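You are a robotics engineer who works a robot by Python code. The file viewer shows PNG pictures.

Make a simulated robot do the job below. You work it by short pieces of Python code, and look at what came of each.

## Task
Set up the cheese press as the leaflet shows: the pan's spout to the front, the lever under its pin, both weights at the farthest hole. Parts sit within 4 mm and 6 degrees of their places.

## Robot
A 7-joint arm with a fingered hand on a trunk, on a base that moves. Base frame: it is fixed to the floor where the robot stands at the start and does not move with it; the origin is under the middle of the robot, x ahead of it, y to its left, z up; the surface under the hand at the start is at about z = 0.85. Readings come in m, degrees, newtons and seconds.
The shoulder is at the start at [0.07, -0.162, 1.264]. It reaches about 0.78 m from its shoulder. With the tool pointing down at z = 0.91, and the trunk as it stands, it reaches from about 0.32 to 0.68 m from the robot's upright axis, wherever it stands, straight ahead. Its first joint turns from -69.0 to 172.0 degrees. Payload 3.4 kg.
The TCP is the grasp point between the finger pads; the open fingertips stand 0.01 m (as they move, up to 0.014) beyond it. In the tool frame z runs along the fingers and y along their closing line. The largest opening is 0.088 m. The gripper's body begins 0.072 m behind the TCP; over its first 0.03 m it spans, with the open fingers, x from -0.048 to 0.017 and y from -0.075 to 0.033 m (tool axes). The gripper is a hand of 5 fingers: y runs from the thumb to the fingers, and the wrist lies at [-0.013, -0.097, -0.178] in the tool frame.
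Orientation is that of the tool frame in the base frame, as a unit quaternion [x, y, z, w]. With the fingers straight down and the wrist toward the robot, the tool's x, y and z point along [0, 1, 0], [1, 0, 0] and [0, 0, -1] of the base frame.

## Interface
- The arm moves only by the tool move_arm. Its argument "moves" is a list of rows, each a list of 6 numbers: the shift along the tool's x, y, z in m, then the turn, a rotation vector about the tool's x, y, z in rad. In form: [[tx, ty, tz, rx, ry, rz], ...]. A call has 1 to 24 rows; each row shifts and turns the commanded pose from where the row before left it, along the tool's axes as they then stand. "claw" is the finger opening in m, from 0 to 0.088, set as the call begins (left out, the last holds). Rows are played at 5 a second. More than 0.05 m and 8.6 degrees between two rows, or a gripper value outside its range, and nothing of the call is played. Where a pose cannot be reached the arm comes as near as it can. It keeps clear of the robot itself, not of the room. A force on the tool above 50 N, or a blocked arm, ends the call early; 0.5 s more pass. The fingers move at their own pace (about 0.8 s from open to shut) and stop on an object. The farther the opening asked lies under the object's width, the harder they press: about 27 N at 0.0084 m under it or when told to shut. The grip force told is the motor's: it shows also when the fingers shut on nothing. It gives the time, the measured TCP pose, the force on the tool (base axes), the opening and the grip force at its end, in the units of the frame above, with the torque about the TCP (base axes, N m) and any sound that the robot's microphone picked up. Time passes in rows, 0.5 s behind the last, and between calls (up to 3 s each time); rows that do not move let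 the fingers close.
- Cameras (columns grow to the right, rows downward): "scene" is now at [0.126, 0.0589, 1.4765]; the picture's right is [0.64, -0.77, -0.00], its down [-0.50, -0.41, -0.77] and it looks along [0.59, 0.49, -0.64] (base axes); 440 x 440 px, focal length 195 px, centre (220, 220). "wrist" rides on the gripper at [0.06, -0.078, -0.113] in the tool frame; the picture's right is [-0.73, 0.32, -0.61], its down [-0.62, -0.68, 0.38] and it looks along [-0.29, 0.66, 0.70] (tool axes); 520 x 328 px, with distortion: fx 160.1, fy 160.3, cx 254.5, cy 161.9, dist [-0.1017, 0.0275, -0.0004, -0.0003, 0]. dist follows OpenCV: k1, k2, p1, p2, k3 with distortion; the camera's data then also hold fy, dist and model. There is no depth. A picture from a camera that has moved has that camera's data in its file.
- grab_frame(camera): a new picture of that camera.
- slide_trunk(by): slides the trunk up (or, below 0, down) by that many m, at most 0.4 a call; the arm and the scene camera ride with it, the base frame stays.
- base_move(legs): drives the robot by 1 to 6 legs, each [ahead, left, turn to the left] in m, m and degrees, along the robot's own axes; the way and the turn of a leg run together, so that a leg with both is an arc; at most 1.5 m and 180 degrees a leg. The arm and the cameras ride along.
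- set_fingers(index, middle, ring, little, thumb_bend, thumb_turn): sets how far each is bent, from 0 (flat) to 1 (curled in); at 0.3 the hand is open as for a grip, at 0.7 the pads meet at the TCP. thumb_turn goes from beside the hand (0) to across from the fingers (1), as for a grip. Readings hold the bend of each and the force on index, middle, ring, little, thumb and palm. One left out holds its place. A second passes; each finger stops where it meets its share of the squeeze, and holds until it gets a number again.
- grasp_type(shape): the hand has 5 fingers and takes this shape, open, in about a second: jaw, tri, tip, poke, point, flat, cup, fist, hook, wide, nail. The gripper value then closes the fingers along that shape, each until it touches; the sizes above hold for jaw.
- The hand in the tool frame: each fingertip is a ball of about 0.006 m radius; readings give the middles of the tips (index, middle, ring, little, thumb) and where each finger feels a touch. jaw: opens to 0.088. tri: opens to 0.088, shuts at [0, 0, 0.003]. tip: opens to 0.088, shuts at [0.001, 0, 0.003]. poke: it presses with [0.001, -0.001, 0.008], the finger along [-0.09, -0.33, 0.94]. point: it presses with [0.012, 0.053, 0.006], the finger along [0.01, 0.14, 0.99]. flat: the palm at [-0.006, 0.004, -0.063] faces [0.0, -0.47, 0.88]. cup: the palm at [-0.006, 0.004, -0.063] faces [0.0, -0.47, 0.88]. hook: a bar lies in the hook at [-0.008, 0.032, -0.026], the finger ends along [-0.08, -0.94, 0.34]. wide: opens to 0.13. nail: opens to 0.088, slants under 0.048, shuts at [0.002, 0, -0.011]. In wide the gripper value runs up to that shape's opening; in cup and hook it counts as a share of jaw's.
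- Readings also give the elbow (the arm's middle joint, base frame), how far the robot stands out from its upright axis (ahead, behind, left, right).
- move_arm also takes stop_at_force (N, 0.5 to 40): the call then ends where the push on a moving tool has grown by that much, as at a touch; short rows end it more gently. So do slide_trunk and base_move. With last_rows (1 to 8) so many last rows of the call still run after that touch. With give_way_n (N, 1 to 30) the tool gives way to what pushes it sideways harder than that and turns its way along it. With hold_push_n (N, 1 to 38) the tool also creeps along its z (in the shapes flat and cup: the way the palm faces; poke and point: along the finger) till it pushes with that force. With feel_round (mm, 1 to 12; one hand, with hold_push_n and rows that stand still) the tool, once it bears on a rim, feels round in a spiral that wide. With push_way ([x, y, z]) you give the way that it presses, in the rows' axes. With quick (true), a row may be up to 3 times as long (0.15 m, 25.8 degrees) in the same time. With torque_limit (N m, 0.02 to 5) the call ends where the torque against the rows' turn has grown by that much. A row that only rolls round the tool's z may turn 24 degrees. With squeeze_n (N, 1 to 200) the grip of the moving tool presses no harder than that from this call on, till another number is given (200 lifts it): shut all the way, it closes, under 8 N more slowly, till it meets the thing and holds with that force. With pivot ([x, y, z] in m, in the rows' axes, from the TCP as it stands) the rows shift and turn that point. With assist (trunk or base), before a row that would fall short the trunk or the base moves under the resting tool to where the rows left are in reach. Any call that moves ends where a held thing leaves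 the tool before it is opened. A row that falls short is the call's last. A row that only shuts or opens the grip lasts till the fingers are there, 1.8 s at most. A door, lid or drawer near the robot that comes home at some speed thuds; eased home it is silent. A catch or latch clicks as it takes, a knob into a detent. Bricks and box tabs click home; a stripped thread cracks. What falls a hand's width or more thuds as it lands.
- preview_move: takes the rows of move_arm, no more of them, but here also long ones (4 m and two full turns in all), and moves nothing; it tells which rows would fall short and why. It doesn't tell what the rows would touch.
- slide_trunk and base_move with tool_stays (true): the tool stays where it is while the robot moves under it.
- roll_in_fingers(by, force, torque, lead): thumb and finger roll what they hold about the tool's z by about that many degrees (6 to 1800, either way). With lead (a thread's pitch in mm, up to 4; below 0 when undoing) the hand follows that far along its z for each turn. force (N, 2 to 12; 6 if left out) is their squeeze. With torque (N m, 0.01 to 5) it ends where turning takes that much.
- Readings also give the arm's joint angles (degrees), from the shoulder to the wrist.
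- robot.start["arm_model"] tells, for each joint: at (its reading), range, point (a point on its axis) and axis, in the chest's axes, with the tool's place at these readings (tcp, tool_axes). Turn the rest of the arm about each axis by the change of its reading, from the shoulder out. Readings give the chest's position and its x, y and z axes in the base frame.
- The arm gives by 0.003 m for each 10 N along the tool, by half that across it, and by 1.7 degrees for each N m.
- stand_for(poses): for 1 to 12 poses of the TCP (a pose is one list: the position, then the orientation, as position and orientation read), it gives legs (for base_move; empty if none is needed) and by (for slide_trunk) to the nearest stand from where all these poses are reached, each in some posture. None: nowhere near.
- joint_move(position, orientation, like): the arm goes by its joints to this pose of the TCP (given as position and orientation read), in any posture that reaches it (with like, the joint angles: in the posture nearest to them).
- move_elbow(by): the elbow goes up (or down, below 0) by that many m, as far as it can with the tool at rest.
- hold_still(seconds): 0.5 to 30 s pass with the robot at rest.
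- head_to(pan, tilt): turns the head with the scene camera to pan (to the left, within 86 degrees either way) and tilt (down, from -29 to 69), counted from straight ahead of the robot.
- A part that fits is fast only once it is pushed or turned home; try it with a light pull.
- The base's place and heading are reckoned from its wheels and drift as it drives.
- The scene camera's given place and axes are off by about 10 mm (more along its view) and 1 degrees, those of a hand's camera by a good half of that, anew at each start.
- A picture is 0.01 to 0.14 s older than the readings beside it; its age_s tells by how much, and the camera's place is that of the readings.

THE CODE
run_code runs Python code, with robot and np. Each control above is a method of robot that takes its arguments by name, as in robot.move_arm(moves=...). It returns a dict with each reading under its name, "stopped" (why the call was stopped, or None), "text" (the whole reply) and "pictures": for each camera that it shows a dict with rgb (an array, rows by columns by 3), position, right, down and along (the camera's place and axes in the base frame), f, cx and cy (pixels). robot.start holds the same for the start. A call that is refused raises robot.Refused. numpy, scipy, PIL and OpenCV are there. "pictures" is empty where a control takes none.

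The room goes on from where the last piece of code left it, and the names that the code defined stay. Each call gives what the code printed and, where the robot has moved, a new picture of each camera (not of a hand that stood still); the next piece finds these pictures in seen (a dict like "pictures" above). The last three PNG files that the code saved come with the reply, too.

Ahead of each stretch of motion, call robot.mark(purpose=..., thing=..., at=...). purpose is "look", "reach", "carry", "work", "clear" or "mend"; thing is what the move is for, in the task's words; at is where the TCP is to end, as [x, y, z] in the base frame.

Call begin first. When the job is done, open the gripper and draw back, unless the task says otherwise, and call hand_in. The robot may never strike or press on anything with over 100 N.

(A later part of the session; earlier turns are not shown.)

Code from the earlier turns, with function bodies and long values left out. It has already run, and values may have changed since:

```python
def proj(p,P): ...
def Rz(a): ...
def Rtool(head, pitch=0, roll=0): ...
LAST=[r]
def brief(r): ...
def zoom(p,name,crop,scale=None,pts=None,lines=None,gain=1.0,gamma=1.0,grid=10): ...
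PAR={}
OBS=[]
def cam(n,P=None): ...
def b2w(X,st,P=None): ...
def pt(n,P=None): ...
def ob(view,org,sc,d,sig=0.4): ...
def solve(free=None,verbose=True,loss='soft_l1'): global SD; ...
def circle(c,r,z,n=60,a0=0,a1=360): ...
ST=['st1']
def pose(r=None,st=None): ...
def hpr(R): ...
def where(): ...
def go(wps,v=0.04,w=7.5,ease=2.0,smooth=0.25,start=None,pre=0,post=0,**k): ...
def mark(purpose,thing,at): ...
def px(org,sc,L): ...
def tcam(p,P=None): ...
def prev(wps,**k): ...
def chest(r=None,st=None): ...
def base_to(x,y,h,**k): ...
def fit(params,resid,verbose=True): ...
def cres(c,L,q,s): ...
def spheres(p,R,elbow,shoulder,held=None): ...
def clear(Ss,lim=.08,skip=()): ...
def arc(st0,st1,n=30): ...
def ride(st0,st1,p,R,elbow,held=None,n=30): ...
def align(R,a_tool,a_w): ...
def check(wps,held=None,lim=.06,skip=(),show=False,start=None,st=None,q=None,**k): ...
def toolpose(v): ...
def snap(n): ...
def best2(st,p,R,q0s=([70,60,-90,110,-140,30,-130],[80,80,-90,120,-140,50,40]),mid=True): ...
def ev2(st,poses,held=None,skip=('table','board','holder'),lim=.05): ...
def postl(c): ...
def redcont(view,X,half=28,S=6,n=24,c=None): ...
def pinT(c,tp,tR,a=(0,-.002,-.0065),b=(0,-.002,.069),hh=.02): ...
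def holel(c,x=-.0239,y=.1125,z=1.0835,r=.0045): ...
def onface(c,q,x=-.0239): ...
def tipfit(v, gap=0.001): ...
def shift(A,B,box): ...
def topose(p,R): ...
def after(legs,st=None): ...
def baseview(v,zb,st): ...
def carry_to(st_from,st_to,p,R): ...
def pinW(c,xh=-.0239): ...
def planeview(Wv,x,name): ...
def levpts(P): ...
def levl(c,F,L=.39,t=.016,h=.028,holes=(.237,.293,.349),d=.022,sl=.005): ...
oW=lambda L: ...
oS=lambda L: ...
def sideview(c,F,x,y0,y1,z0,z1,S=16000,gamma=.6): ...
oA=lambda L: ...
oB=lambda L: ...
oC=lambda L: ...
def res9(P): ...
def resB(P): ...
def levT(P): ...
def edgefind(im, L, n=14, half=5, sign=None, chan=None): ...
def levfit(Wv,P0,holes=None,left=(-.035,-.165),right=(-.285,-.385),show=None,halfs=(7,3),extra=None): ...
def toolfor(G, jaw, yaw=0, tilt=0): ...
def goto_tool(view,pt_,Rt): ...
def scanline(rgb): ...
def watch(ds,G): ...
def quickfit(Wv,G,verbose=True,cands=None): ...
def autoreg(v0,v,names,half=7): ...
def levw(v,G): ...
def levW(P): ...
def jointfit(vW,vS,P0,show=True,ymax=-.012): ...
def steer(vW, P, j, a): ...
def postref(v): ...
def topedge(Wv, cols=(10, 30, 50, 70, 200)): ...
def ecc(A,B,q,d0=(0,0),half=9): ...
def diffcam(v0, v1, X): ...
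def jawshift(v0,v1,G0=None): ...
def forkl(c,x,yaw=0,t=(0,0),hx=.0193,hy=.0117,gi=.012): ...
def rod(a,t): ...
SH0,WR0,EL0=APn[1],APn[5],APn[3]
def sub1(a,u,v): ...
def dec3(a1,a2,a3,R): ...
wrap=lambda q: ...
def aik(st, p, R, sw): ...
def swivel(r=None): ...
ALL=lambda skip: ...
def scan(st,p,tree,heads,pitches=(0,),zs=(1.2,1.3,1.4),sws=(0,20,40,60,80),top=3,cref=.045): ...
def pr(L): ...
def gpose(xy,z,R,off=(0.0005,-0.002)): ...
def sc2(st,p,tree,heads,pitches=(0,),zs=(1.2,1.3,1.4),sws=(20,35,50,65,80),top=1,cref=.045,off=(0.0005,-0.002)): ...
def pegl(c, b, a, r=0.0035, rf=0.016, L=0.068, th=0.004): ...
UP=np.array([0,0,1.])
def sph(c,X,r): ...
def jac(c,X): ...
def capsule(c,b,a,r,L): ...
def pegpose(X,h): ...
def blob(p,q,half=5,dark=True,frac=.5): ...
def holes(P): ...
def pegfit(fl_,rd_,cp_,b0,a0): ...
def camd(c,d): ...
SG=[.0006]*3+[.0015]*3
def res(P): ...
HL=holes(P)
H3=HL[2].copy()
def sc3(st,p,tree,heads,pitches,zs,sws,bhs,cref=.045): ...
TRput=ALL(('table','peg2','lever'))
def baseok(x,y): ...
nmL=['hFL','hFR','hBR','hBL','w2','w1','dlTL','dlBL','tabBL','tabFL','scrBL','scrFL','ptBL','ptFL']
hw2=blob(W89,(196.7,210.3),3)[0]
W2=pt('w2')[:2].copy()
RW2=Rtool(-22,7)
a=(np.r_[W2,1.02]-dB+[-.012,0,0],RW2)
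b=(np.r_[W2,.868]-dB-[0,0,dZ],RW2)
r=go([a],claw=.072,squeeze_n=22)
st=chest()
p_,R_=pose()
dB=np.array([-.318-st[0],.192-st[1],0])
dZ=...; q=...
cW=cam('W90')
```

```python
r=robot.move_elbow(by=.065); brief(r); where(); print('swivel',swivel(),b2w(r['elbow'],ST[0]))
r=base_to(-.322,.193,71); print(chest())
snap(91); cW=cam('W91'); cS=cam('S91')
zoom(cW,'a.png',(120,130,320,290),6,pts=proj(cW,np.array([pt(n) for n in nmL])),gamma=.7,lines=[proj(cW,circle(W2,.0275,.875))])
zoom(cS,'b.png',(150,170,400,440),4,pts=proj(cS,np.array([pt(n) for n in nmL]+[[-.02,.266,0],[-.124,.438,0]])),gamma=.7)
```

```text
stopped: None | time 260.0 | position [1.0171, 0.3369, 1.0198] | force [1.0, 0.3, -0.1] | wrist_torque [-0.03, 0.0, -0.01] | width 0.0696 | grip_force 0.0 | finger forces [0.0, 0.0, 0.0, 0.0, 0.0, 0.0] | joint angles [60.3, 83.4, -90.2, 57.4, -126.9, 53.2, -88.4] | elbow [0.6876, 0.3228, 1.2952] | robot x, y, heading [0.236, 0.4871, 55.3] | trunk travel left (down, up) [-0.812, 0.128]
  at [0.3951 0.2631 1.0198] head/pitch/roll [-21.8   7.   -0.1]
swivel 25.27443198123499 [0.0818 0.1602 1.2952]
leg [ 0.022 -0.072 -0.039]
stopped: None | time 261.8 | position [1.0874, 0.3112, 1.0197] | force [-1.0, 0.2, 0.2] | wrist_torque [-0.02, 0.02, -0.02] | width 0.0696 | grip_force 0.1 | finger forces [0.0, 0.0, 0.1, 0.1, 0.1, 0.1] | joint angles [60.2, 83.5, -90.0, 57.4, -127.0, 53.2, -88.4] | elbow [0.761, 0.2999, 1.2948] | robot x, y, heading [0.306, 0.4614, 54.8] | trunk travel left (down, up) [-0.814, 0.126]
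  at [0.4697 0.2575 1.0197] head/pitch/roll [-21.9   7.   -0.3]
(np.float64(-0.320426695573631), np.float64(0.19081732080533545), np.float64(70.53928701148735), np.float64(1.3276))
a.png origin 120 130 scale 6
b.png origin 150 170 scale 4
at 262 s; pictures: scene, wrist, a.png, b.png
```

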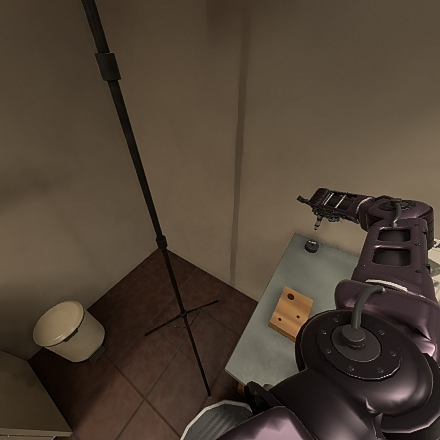

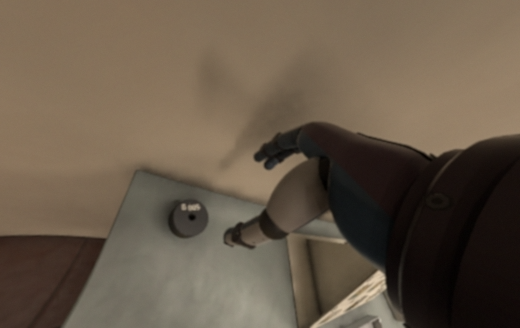

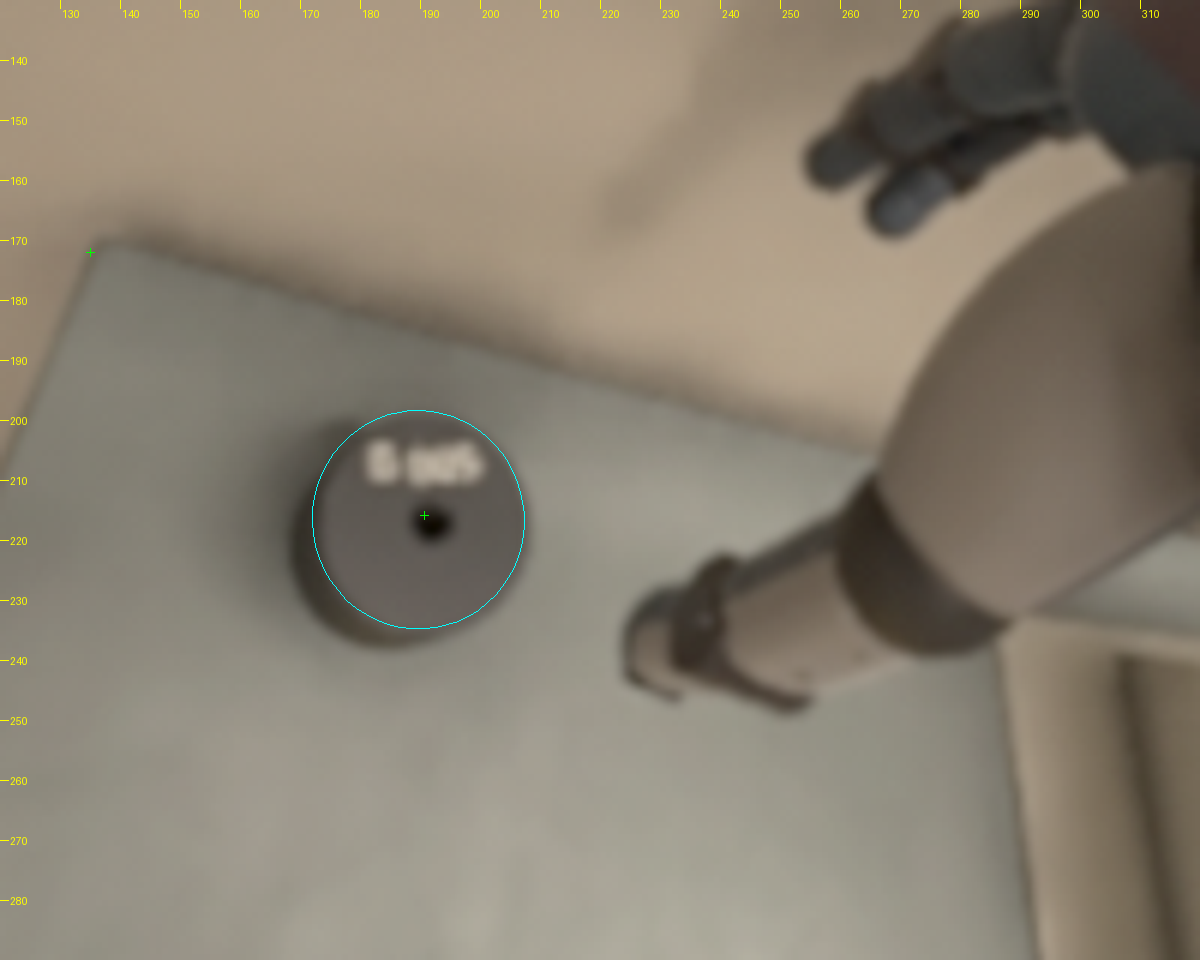

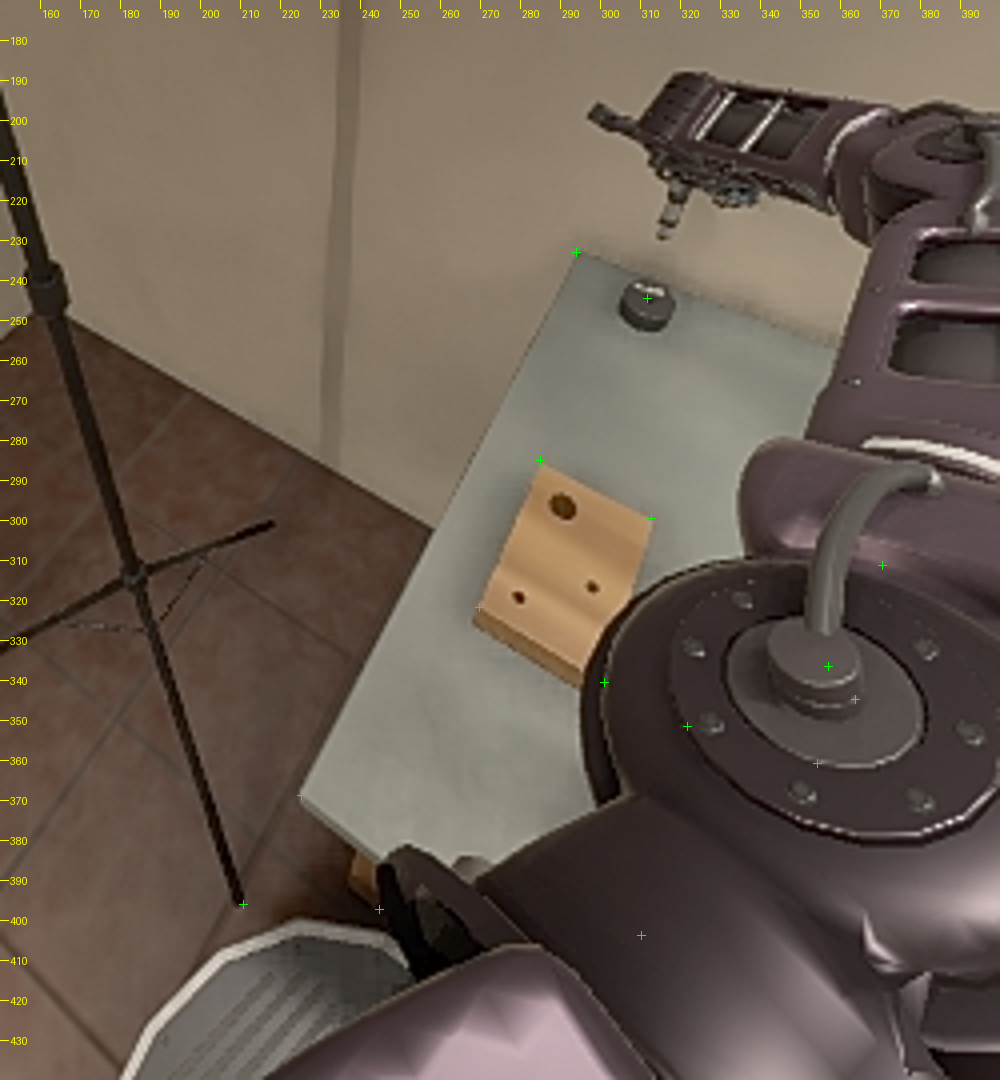

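```python
st=chest(); p_,R_=pose()
print(clear([spheres(p_-[0,0,.08],R_,b2w(LAST[0]['elbow'],ST[0])-[0,0,.08],Rz(st[2])@SH0+[st[0],st[1],st[3]-.08])],.1))
r=robot.slide_trunk(by=-.08); brief(r); where(); print(chest(),r['fingertips'])
snap(92); cW=cam('W92')
zoom(cW,'a.png',(170,160,260,240),13,pts=proj(cW,pt('w2')),gamma=.6)
zoom(cam('W91'),'b.png',(160,190,215,245),18,gamma=.6)
```

```text
{'post': (0.063, 'step', 0, 'sphere', 22), 'wall': (0.022, 'step', 0, 'sphere', 2), 'pin': (0.093, 'step', 0, 'sphere', 22), 'lever': (0.079, 'step', 0, 'sphere', 23)}
stopped: None | time 263.4 | position [1.0872, 0.3119, 0.9408] | force [-0.2, 0.3, 0.9] | wrist_torque [0.0, -0.01, -0.01] | width 0.0696 | grip_force 0.0 | finger forces [0.0, 0.1, 0.1, 0.0, 0.0, 0.1] | joint angles [60.6, 83.2, -90.7, 57.1, -126.8, 52.9, -88.4] | elbow [0.7571, 0.3009, 1.2192] | robot x, y, heading [0.306, 0.4614, 54.8] | trunk travel left (down, up) [-0.734, 0.206]
  at [0.4693 0.2581 0.9408] head/pitch/roll [-21.9   7.   -0.3]
(np.float64(-0.31899780906534897), np.float64(0.19090833369700136), np.float64(70.53928701148735), np.float64(1.2496)) [[0.0078, 0.0408, 0.0029], [-0.0072, 0.0423, 0.0028], [-0.0209, -0.006, -0.0473], [-0.0304, -0.007, -0.0518], [0.0002, -0.042, 0.0021]]
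a.png origin 170 160 scale 13
b.png origin 160 190 scale 18
at 263 s; pictures: scene, wrist, a.png, b.png
```

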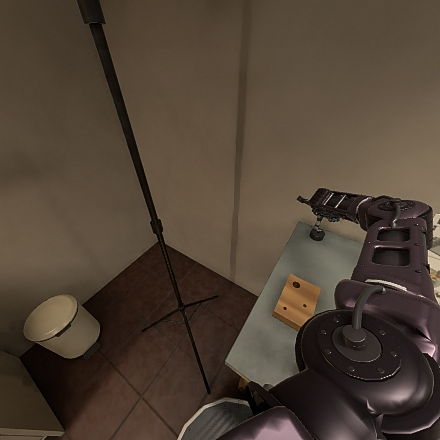

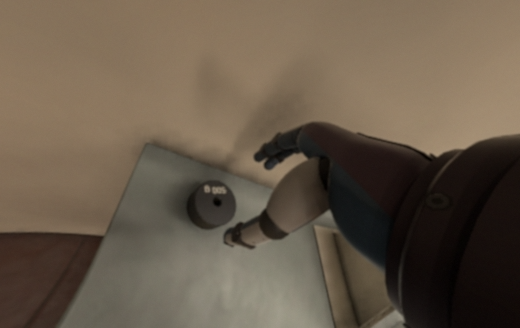

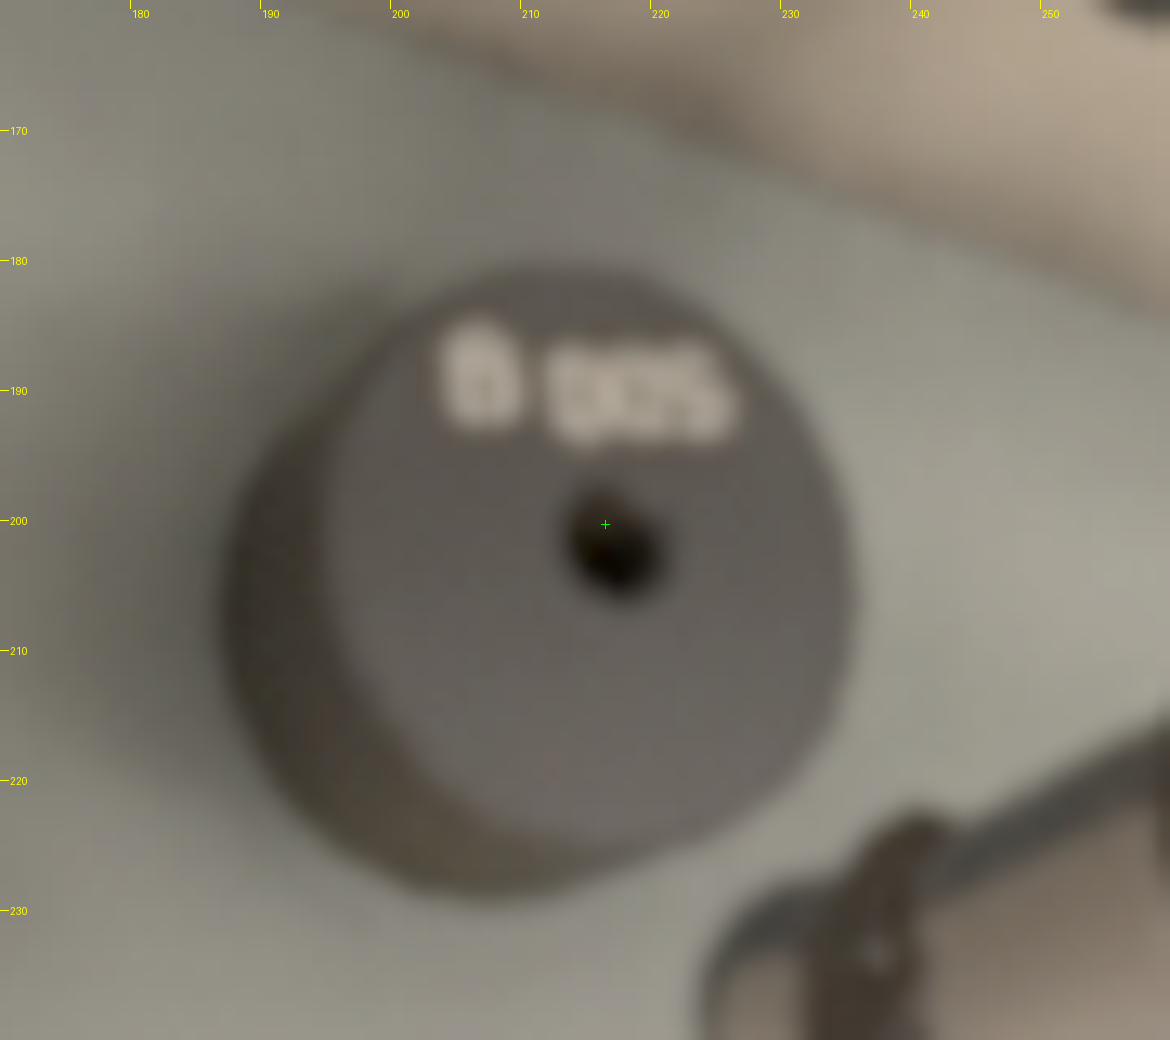

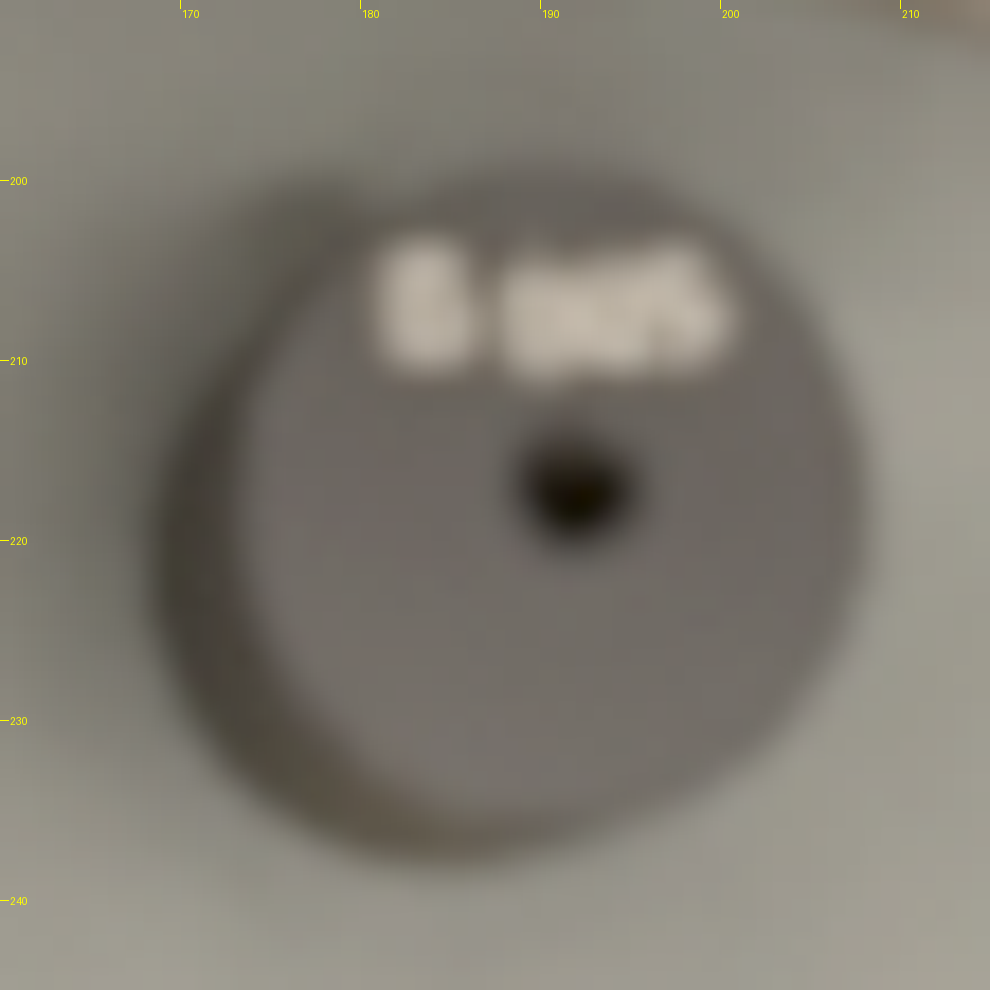

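```python
o=(170,160)
t92=px(o,13,[(322,520),(345,415),(420,318),(560,262),(680,290),(780,385),(845,510),(860,610),(830,735),(750,815),(640,853),(520,835),(420,765),(350,650)])
b92=px(o,13,[(250,470),(218,590),(235,720),(290,820),(390,885),(490,906)])
hl92=px(o,13,[(562,530),(595,487),(645,505),(668,555),(630,606),(580,580)])
o=(160,190)
t91=px(o,18,[(238,490),(270,355),(560,155),(700,200),(815,320),(875,490),(850,640),(760,765),(620,828),(370,775),(275,650)])
b91=px(o,18,[(175,420),(143,560),(175,700),(260,810),(350,862),(450,878)])
hl91=px(o,18,[(517,480),(560,430),(615,445),(638,490),(580,550),(535,525)])
c91=cam('W91'); c92=cam('W92')
def res(P):
    c=(P['x'],P['y']); out=[]
    for cc,t_,b2_,h_ in [(camd(c91,P['d']),t91,b91,hl91),(c92,t92,b92,hl92)]:
        out+=[cres(cc,circle(c,P['r'],P['zb']+P['h']),t_,.4),cres(cc,circle(c,P['r'],P['zb']),b2_,.4),cres(cc,circle(c,P['rh'],P['zb']+P['h']),h_,.4)]
    return out
P=fit({'x':(W2[0],.01),'y':(W2[1],.01),'zb':(.852,.0012),'h':(.023,.005),'r':(.0275,.003),'rh':(.005,.002),'d':([0]*6,SG)},res); WT=P
```

```text
x 0.4783 +- 0.0005
  y 0.2608 +- 0.0006
  zb 0.8509 +- 0.0013
  h 0.025 +- 0.0006
  r 0.0275 +- 0.0002
  rh 0.0053 +- 0.0002
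  d [-0.001   0.      0.0002  0.     -0.0009  0.0003] +- [0.0005 0.0004 0.0005 0.0013 0.0015 0.0015]
  res [[-0.2, -0.1, 2.3, 1.1, -0.5, 0.3, 0.6, 1.0, 0.3, 0.5, -0.6], [1.3, 0.8, 0.2, 0.2, 0.5, 0.5], [-0.5, -0.5, -0.3, 0.5, -0.2, -1.1], [0.0, -0.5, -1.2, 0.2, 0.5, -1.6, -1.4, -0.8, -0.0, -1.0, -0.6, 0.3, 0.3, -0.6], [0.4, -0.7, -0.2, 0.8, -0.4, -0.5], [0.1, 0.4, -0.2, 0.5, 1.1, -0.2]]
at 263 s; pictures: none, as the robot has not moved
```

```python
W2=np.array([WT['x'],WT['y']])
def wgrip(c,z,R): 
    v=R@np.array([0,0,.003]); return np.array([c[0]-v[0],c[1]-v[1],z])
g=goto_tool('W92',wgrip(W2,.8695,RW2),RW2)
wps=[(g[0]+[0,0,.035],g[1]),(g[0],g[1],.016)]
check(wps,skip=('table',),lim=.08,v=.025); r=prev(wps,v=.025); assert 'every row' in r['text']
r=go(wps,v=.025,post=1); print(b2w(r['elbow'],ST[0]),r['fingertips'])
snap(93); cW=cam('W93')
zoom(cW,'a.png',(200,140,300,250),10,gamma=.6,lines=[proj(cW,circle(W2,.0275,.876)),proj(cW,circle(W2,.0275,.851)),proj(cW,circle(W2,.0053,.876))])
```

```text
clear {'post': (0.051, 'step', 5, 'sphere', 22), 'wall': (0.014, 'step', 4, 'sphere', 2), 'lever': (0.068, 'step', 5, 'sphere', 22)} end q [  51.   70.  -93.   36. -119.   41.  -91.] elbow [0.15 0.21 1.17]
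6 rows: every row is in reach
stopped: None | time 265.8 | position [1.0962, 0.3123, 0.87] | force [0.3, -0.3, -0.2] | wrist_torque [-0.09, -0.03, 0.03] | width 0.0696 | grip_force 0.0 | finger forces [0.0, 0.0, 0.0, 0.1, 0.0, 0.0] | joint angles [51.2, 70.5, -92.4, 36.6, -119.4, 41.2, -90.3] | elbow [0.7663, 0.3481, 1.1668] | robot x, y, heading [0.306, 0.4614, 54.8] | trunk travel left (down, up) [-0.734, 0.206]
   extra: {"joints allow a turn about the tool's z of": [10.0, -30.0]}
  at [0.4779 0.2609 0.87  ] head/pitch/roll [-21.9   7.   -0.3]
[0.1507 0.2059 1.1668] [[0.0078, 0.0408, 0.0029], [-0.0072, 0.0423, 0.0028], [-0.0209, -0.006, -0.0473], [-0.0304, -0.007, -0.0518], [0.0002, -0.042, 0.0021]]
a.png origin 200 140 scale 10
at 266 s; pictures: scene, wrist, a.png
```

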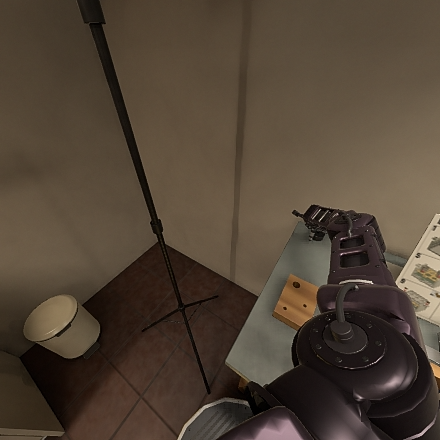

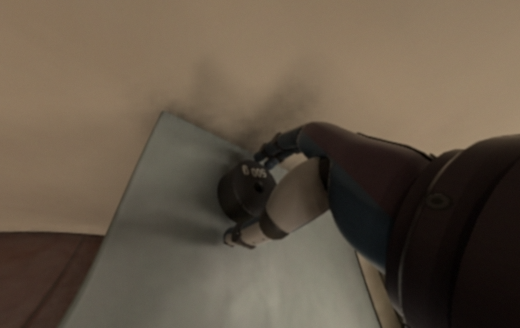

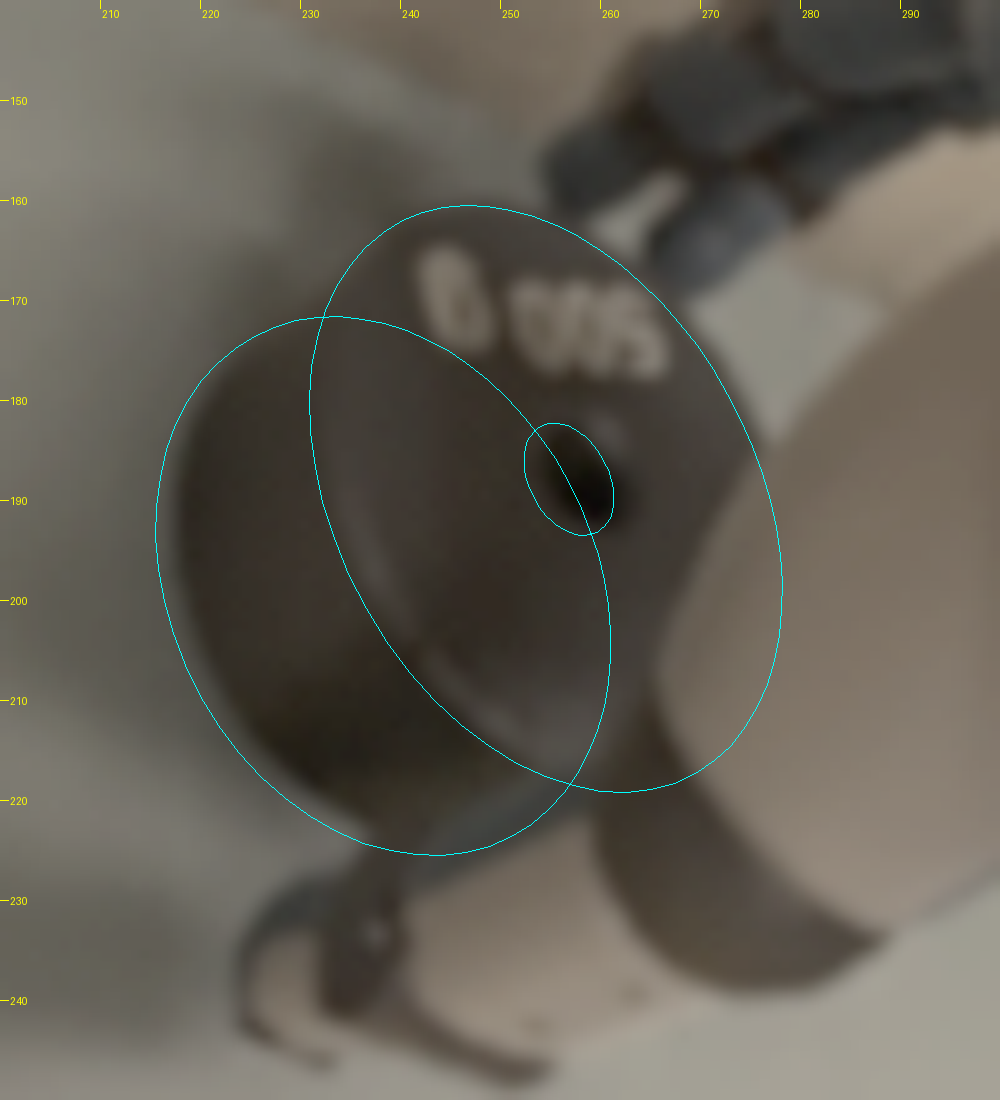

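```python
r=robot.move_arm(moves=[[0.]*6]*2,claw=0.04,squeeze_n=22); brief(r); where(); print(r['fingertips'])
snap(94); cW=cam('W94')
zoom(cW,'a.png',(200,140,300,250),10,gamma=.6,lines=[proj(cW,circle(W2,.0275,.876)),proj(cW,circle(W2,.0275,.851)),proj(cW,circle(W2,.0053,.876))])
```

```text
stopped: None | time 267.3 | position [1.0962, 0.3128, 0.8699] | force [1.7, -0.1, -0.8] | wrist_torque [0.04, 0.06, 0.05] | width 0.0435 | grip_force 14.4 | finger forces [9.1, 9.2, 0.0, 0.0, 17.7, 0.0] | joint angles [51.2, 70.5, -92.4, 36.6, -119.1, 41.2, -90.5] | elbow [0.7663, 0.3481, 1.1668] | robot x, y, heading [0.306, 0.4614, 54.8] | trunk travel left (down, up) [-0.734, 0.206]
   extra: {'mean force': [0.18, 0.2, 0.17], 'touch': [[0.0078, 0.0283, 0.0026], [-0.0067, 0.0276, 0.0036], None, None, [-0.0003, -0.0257, 0.0025]], "joints allow a turn about the tool's z of": [10.0, -30.0]}
  at [0.4778 0.2614 0.8699] head/pitch/roll [-21.9   6.7  -0.2]
[[0.0077, 0.0317, 0.0035], [-0.0073, 0.032, 0.0028], [-0.021, -0.006, -0.0521], [-0.0299, -0.0074, -0.0569], [-0.0003, -0.0291, 0.0029]]
a.png origin 200 140 scale 10
at 267 s; pictures: scene, wrist, a.png
```

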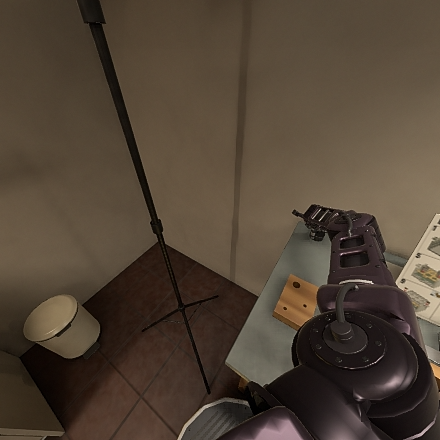

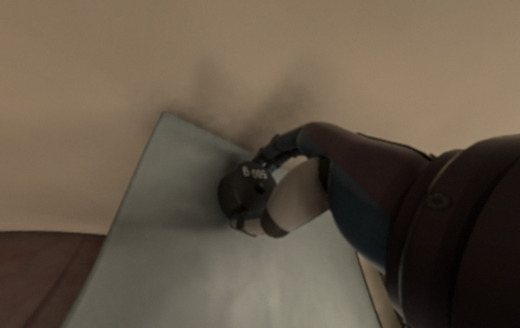

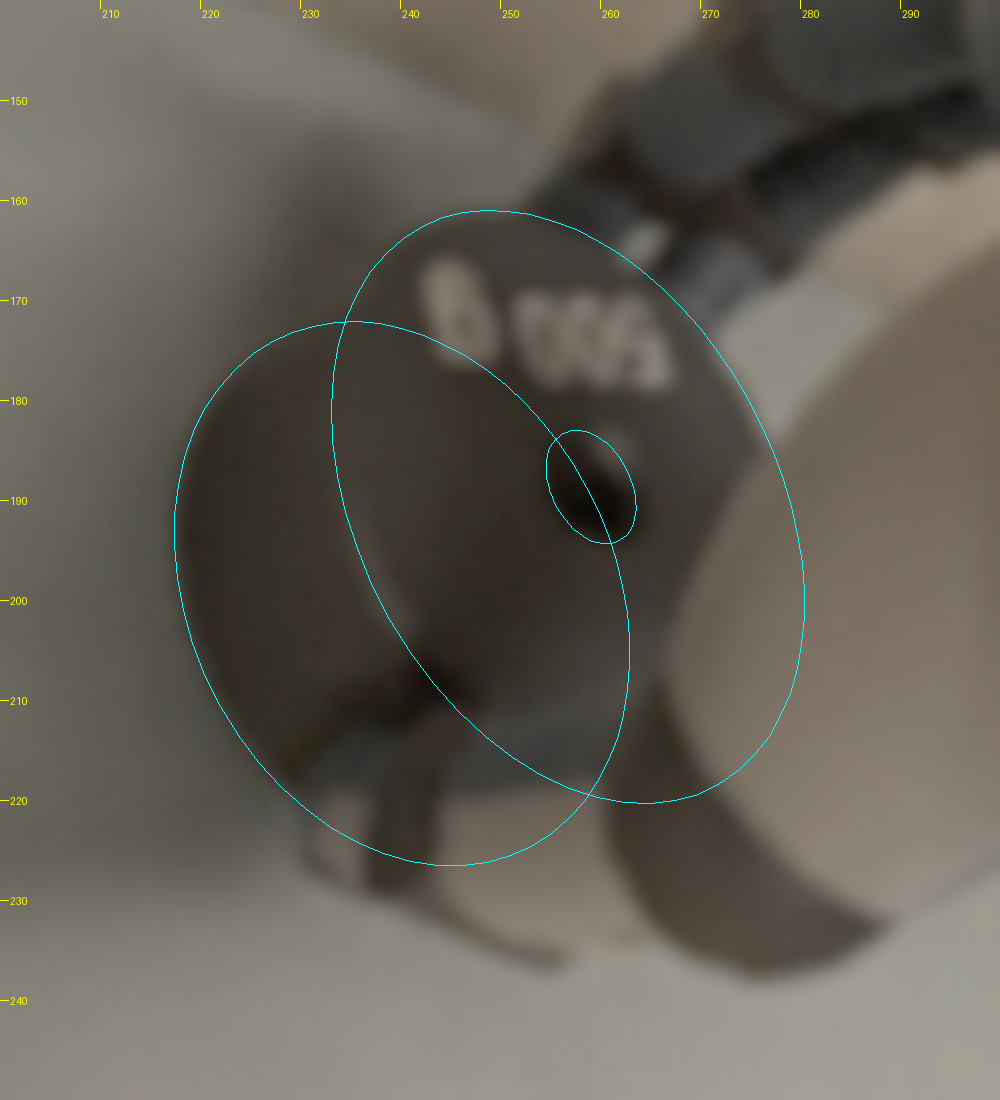

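```python
st=chest(); print(st)
for b in [st[:2],(-.36,.24),(-.42,.28)]:
    for bh in (-5,10,25,40):
        o1=sc3(b,np.r_[H3[:2],1.12],TRput,(-30,-55,-80,-105,-130),(7,),(1.35,1.44),(0,25,50),(bh,))
        print(np.round(b,2),o1['A'],o1['B'])
```

```text
(np.float64(-0.318570808176625), np.float64(0.1912364651356489), np.float64(70.53928701148735), np.float64(1.2496))
[-0.32  0.19] [(0.59, 'bh', -5, 'z', 1.35, 'h', -30, 7, 'sw', 0, 'm', 7, 0.162, [114, 108, -126, 137, -144, 65, -114])] [(0.34, 'bh', -5, 'z', 1.44, 'h', -30, 7, 'sw', 0, 'm', 3, 0.162, [-45, 66, 20, 129, -161, 58, -112])]
[-0.32  0.19] [(0.55, 'bh', 10, 'z', 1.44, 'h', -30, 7, 'sw', 0, 'm', 6, 0.162, [114, 136, -135, 130, -158, 53, -121])] []
[-0.32  0.19] [(0.42, 'bh', 25, 'z', 1.44, 'h', -80, 7, 'sw', 50, 'm', 5, 0.159, [51, 113, -109, 131, -152, 76, -28])] []
[-0.32  0.19] [(0.6, 'bh', 40, 'z', 1.44, 'h', -80, 7, 'sw', 50, 'm', 7, 0.159, [69, 135, -130, 128, -157, 70, -35])] []
[-0.36  0.24] [(1.46, 'bh', -5, 'z', 1.35, 'h', -55, 7, 'sw', 50, 'm', 19, 0.152, [-25, 123, -14, 125, -144, 54, -52])] [(0.93, 'bh', -5, 'z', 1.44, 'h', -30, 7, 'sw', 0, 'm', 12, 0.162, [-32, 71, 13, 115, -152, 52, -118])]
[-0.36  0.24] [(1.51, 'bh', 10, 'z', 1.35, 'h', -30, 7, 'sw', 0, 'm', 20, 0.162, [102, 125, -110, 124, -134, 55, -128])] [(0.35, 'bh', 10, 'z', 1.44, 'h', -55, 7, 'sw', 0, 'm', 4, 0.152, [-57, 59, 38, 120, -160, 71, -94])]
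[-0.36  0.24] [(1.35, 'bh', 25, 'z', 1.35, 'h', -80, 7, 'sw', 50, 'm', 18, 0.159, [33, 126, -83, 125, -134, 63, -43])] []
[-0.36  0.24] [(1.12, 'bh', 40, 'z', 1.44, 'h', -80, 7, 'sw', 50, 'm', 15, 0.159, [67, 131, -125, 114, -149, 60, -41])] []
[-0.42  0.28] [(1.72, 'bh', -5, 'z', 1.35, 'h', -55, 7, 'sw', 50, 'm', 23, 0.152, [-37, 124, -2, 107, -134, 45, -62])] [(1.19, 'bh', -5, 'z', 1.44, 'h', -30, 7, 'sw', 0, 'm', 16, 0.162, [2, 74, -18, 97, -144, 46, -124])]
[-0.42  0.28] [(1.84, 'bh', 10, 'z', 1.35, 'h', -55, 7, 'sw', 50, 'm', 25, 0.152, [1, 117, -46, 111, -139, 43, -62])] [(0.98, 'bh', 10, 'z', 1.44, 'h', -30, 7, 'sw', 0, 'm', 13, 0.162, [-53, 63, 40, 100, -141, 43, -130])]
[-0.42  0.28] [(1.77, 'bh', 25, 'z', 1.35, 'h', -80, 7, 'sw', 50, 'm', 24, 0.159, [26, 120, -74, 108, -125, 57, -53])] []
[-0.42  0.28] [(1.8, 'bh', 40, 'z', 1.44, 'h', -80, 7, 'sw', 50, 'm', 24, 0.159, [65, 123, -121, 97, -139, 53, -50])] []
at 267 s; pictures: none, as the robot has not moved
```

```python
p0,R0=pose(); p4,R4=toolpose('W94')
wc_t=R4.T@(np.r_[W2,.8635]-p4); wa_t=R4.T@UP; print('weight centre',wc_t,'axis',wa_t)
HW=np.array([np.r_[wc_t+.015*np.array([np.cos(t),np.sin(t),0]),.018] for t in np.arange(0,6.2,np.pi/3)])
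stL=(*st[:3],1.445); dz=1.445-st[3]
for tgt_,h in [((.42,.08,1.215),-30),((.40,.02,1.215),-35),((.38,.10,1.215),-35),((.36,.0,1.215),-45)]:
    Rt_=Rtool(h,7); print(tgt_,h)
    q=check([((.462,.245,1.13),R0),(np.array(tgt_),Rt_)],start=(p0+[0,0,dz],R0),st=stL,held=HW,lim=.07)
    q=check([(np.array(tgt_)-[0,0,.095],Rt_)],start=(np.array(tgt_),Rt_),st=stL,q=q,lim=0)
    v=np.array(tgt_[:2])-st[:2]; print('   dist',np.linalg.norm(v).round(3),'rel bearing',(np.degrees(np.arctan2(v[1],v[0]))-st[2]).round(1))
```

```text
weight centre [-0.0011 -0.0005  0.0061] axis [-0.0032  0.1202 -0.9927]
(0.42, 0.08, 1.215) -30
clear {'wall': (0.016, 'step', 0, 'sphere', 2)} end q [  54.  114.  -91.   82. -122.   50.  -85.] elbow [0.1  0.03 1.51]
clear {} end q [  50.  103. -105.   74. -129.   38.  -67.] elbow [0.13 0.07 1.47]
   dist 0.747 rel bearing -79.1
(0.4, 0.02, 1.215) -35
clear {'wall': (0.016, 'step', 0, 'sphere', 2)} end q [  52.  120.  -97.   84. -120.   45.  -81.] elbow [0.09 0.01 1.52]
clear {} end q [  52.  107. -114.   76. -129.   34.  -62.] elbow [0.12 0.05 1.48]
   dist 0.739 rel bearing -83.9
(0.38, 0.1, 1.215) -35
clear {'wall': (0.016, 'step', 0, 'sphere', 2)} end q [  52.  117.  -88.   95. -126.   59.  -72.] elbow [0.1  0.02 1.52]
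clear {} end q [  47.  105. -100.   87. -133.   49.  -55.] elbow [0.13 0.06 1.48]
   dist 0.705 rel bearing -78.0
(0.36, 0.0, 1.215) -45
clear {'wall': (0.016, 'step', 0, 'sphere', 2)} end q [  50.  124.  -98.   92. -122.   51.  -69.] elbow [0.07 0.   1.54]
clear {} end q [  50.  111. -113.   84. -130.   42.  -51.] elbow [0.11 0.04 1.49]
   dist 0.705 rel bearing -86.3
at 267 s; pictures: none, as the robot has not moved
```

```python
mark('carry','weight',np.r_[H3[:2],1.119])
r=robot.slide_trunk(by=.195); brief(r); where(); print(chest(),r['fingertips'])
snap(95); t95=tcam(W95)
def wl(c,ctr,ax,r=.0275,h=.025,rh=.0053):
    ax=ax/np.linalg.norm(ax); e1=np.cross(ax,[1.,0,0]); e1/=np.linalg.norm(e1); e2=np.cross(ax,e1); t=np.linspace(0,2*np.pi,60); C=np.outer(np.cos(t),e1)+np.outer(np.sin(t),e2)
    return [proj(c,ctr+ax*h/2+r*C),proj(c,ctr-ax*h/2+r*C),proj(c,ctr+ax*h/2+rh*C)]
zoom(t95,'a.png',(200,140,300,250),10,gamma=.6,lines=wl(t95,wc_t,wa_t))
```

```text
stopped: None | time 270.6 | position [1.0962, 0.3137, 1.0636] | force [0.0, 1.0, -4.4] | wrist_torque [-0.05, 0.03, -0.01] | width 0.0445 | grip_force 15.7 | finger forces [7.3, 7.1, 0.1, 0.1, 14.7, 0.0] | joint angles [51.5, 71.5, -92.1, 38.8, -120.7, 42.1, -89.2] | elbow [0.7656, 0.3441, 1.3657] | robot x, y, heading [0.306, 0.4614, 54.8] | trunk travel left (down, up) [-0.929, 0.011]
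   extra: {'touch': [[0.006, 0.0259, 0.003], [-0.0074, 0.0268, 0.0029], None, None, [0.0003, -0.0271, 0.003]]}
  at [0.4775 0.2622 1.0636] head/pitch/roll [-22.    6.9  -0.2]
(np.float64(-0.3180921740430638), np.float64(0.1906440891011994), np.float64(70.53928701148735), np.float64(1.4413)) [[0.0073, 0.0298, 0.0032], [-0.0084, 0.0297, 0.0025], [-0.021, -0.0041, -0.0559], [-0.031, -0.0038, -0.0602], [0.001, -0.0316, 0.0033]]
a.png origin 200 140 scale 10
at 271 s; pictures: scene, wrist, a.png
```

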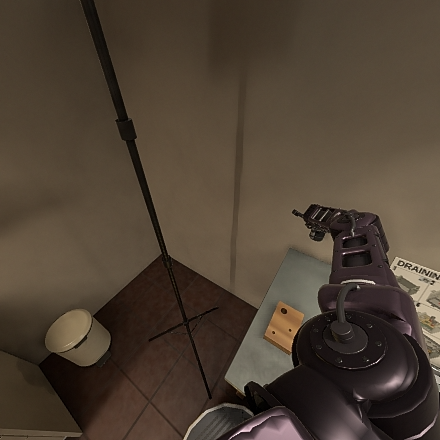

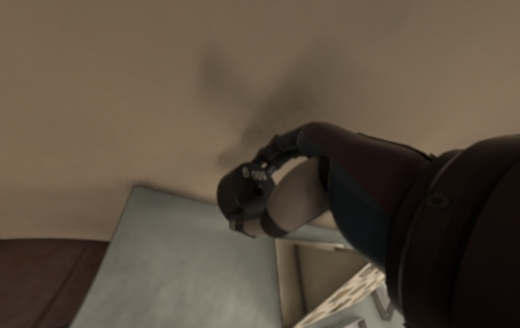

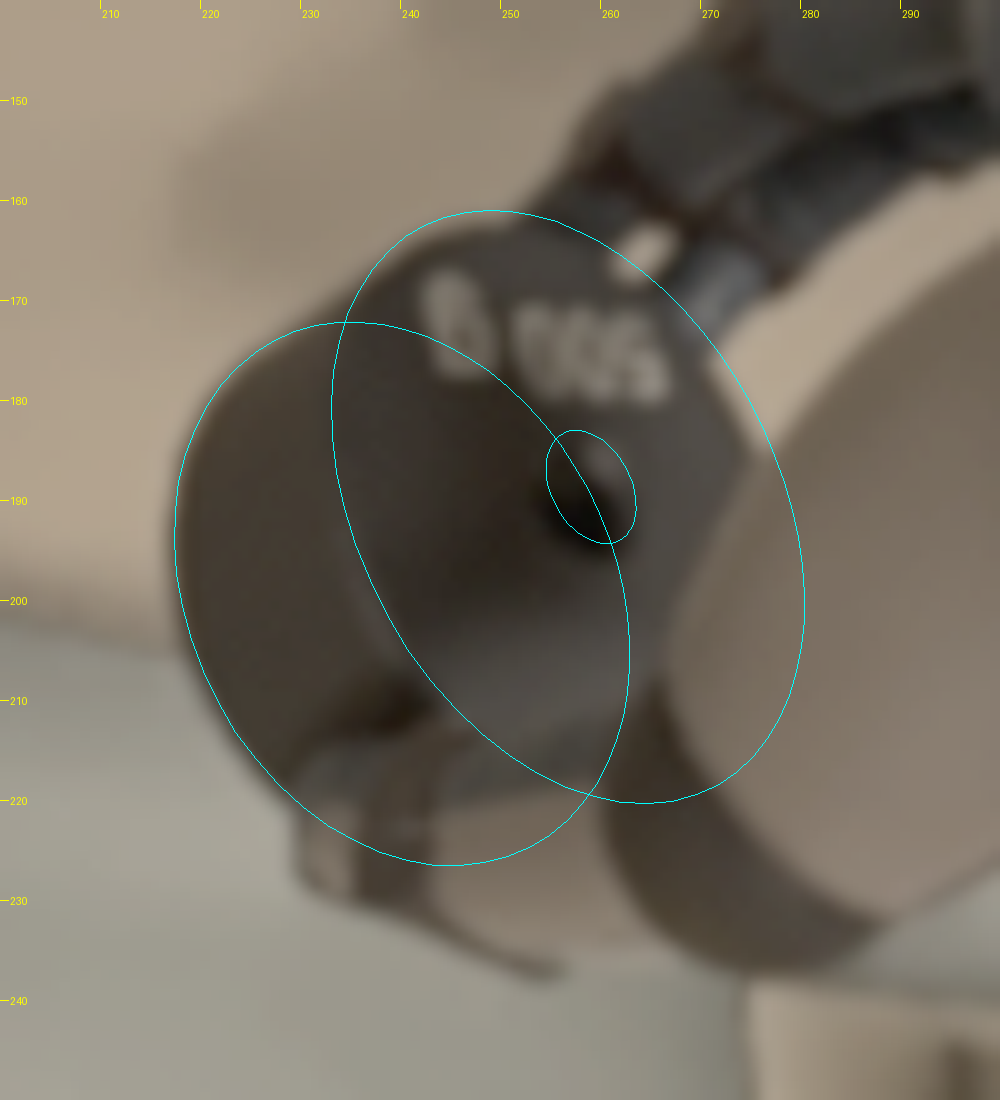

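```python
st=chest(); stP=(-.43,.27,33,st[3]); p0,R0=pose()
Rput=align(Rtool(-75,7),wa_t,UP)
tg,Rtg=carry_to(stP,st,np.array([H3[0]+.055,H3[1]+.03,1.217]),Rput); print(tg,hpr(Rtg))
wps=[((.452,.235,1.15),R0),(tg,Rtg)]
q=check(wps,held=HW,lim=.09,v=.035); r=prev(wps,v=.035); assert 'every row' in r['text']
r=go(wps,v=.035,claw=.032,squeeze_n=22); print(r['fingertips'],swivel())
p0,R0=pose(); st=chest()
Ss_,tr_=ride(st,stP,p0,R0,b2w(LAST[0]['elbow'],ST[0]),HW); print(clear(Ss_,.12),tr_[-1],[round(baseok(a[0],a[1]),3) for a in arc(st,stP)][::4])
```

```text
[0.3515 0.1193 1.217 ] [-37.4   6.9  -0.2]
clear {'wall': (0.016, 'step', 0, 'sphere', 2)} end q [  47.  118.  -84.  103. -126.   66.  -64.] elbow [0.1  0.03 1.53]
10 rows: every row is in reach
stopped: None | time 273.6 | position [0.9352, 0.2101, 1.217] | force [0.7, -0.1, -6.0] | wrist_torque [0.0, -0.02, -0.01] | width 0.0416 | grip_force 21.8 | finger forces [10.8, 10.7, 0.0, 0.0, 21.0, 0.0] | joint angles [59.1, 118.3, -89.2, 103.8, -128.9, 70.3, -68.1] | elbow [0.6529, 0.1767, 1.5061] | robot x, y, heading [0.306, 0.4614, 54.8] | trunk travel left (down, up) [-0.929, 0.011]
   extra: {'touch': [[0.0055, 0.0265, 0.0028], [-0.0066, 0.0286, 0.0031], None, None, [-0.0005, -0.0258, 0.003]], "joints allow a turn about the tool's z of": [90.0, -150.0]}
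  at [0.3507 0.1189 1.217 ] head/pitch/roll [-37.2   6.9  -0. ]
[[0.0081, 0.0289, 0.0025], [-0.007, 0.0309, 0.0025], [-0.021, -0.0041, -0.0559], [-0.031, -0.0038, -0.0602], [0.0, -0.0298, 0.0019]] 28.8883311725574
{'peg2': (0.044, 'step', 29, 'sphere', 30), 'lever': (0.096, 'step', 29, 'sphere', 31)} [ 0.0581 -0.1949  1.217 ] [np.float64(0.043), np.float64(0.049), np.float64(0.055), np.float64(0.061), np.float64(0.065), np.float64(0.069), np.float64(0.073), np.float64(0.076)]
at 274 s; pictures: scene, wrist
```

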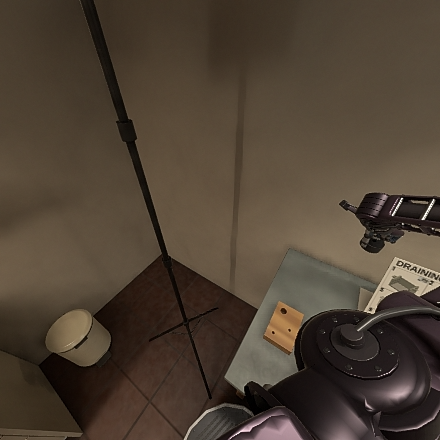

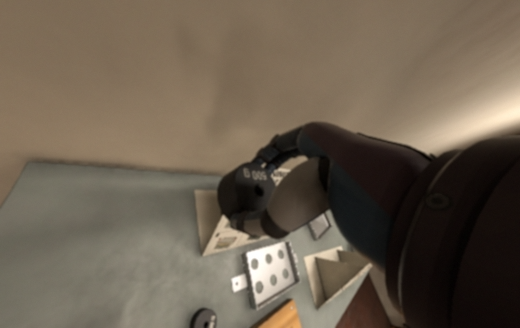

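```python
r=base_to(*stP[:3]); print(chest(),r['fingertips'])
snap(96); cW=cam('W96'); cS=cam('S96')
PT_=np.array([H3+[0,0,.003],H3+[0,0,.0707]])
nm2=['scrBR','scrFR','scrBL','scrFL','studBR','studFR','brdFR','brdBR','w1','ptBR','ptFR']
zoom(cW,'a.png',(60,140,330,328),5,pts=proj(cW,np.vstack([PT_,HL[:2],[pt(n) for n in nm2]])))
zoom(cS,'b.png',(0,0,440,440),2,pts=proj(cS,np.vstack([PT_,[pt(n) for n in nmL]])),grid=50)
```

```text
leg [ -0.003   0.136 -37.539]
stopped: None | time 275.9 | position [0.5788, -0.0094, 1.2168] | force [-0.4, -0.9, -4.8] | wrist_torque [0.01, 0.01, 0.02] | width 0.0415 | grip_force 21.4 | finger forces [10.7, 10.6, 0.0, 0.1, 20.7, 0.0] | joint angles [59.1, 118.3, -89.2, 103.7, -128.9, 70.2, -68.2] | elbow [0.3322, 0.1353, 1.5074] | robot x, y, heading [0.2234, 0.5689, 18.3] | trunk travel left (down, up) [-0.93, 0.01]
   extra: {'touch': [[0.0061, 0.0276, 0.003], [-0.007, 0.0289, 0.0033], None, None, [0.0002, -0.0257, 0.0027]]}
  at [ 0.0672 -0.1891  1.2168] head/pitch/roll [-73.8   6.9   0.1]
(np.float64(-0.42907877847093706), np.float64(0.26741630827956353), np.float64(34.039287011487346), np.float64(1.445)) [[0.0081, 0.0289, 0.0025], [-0.007, 0.0309, 0.0025], [-0.021, -0.0041, -0.0559], [-0.031, -0.0038, -0.0602], [0.0, -0.0298, 0.0019]]
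a.png origin 60 140 scale 5
b.png origin 0 0 scale 2
at 276 s; pictures: scene, wrist, a.png, b.png
```

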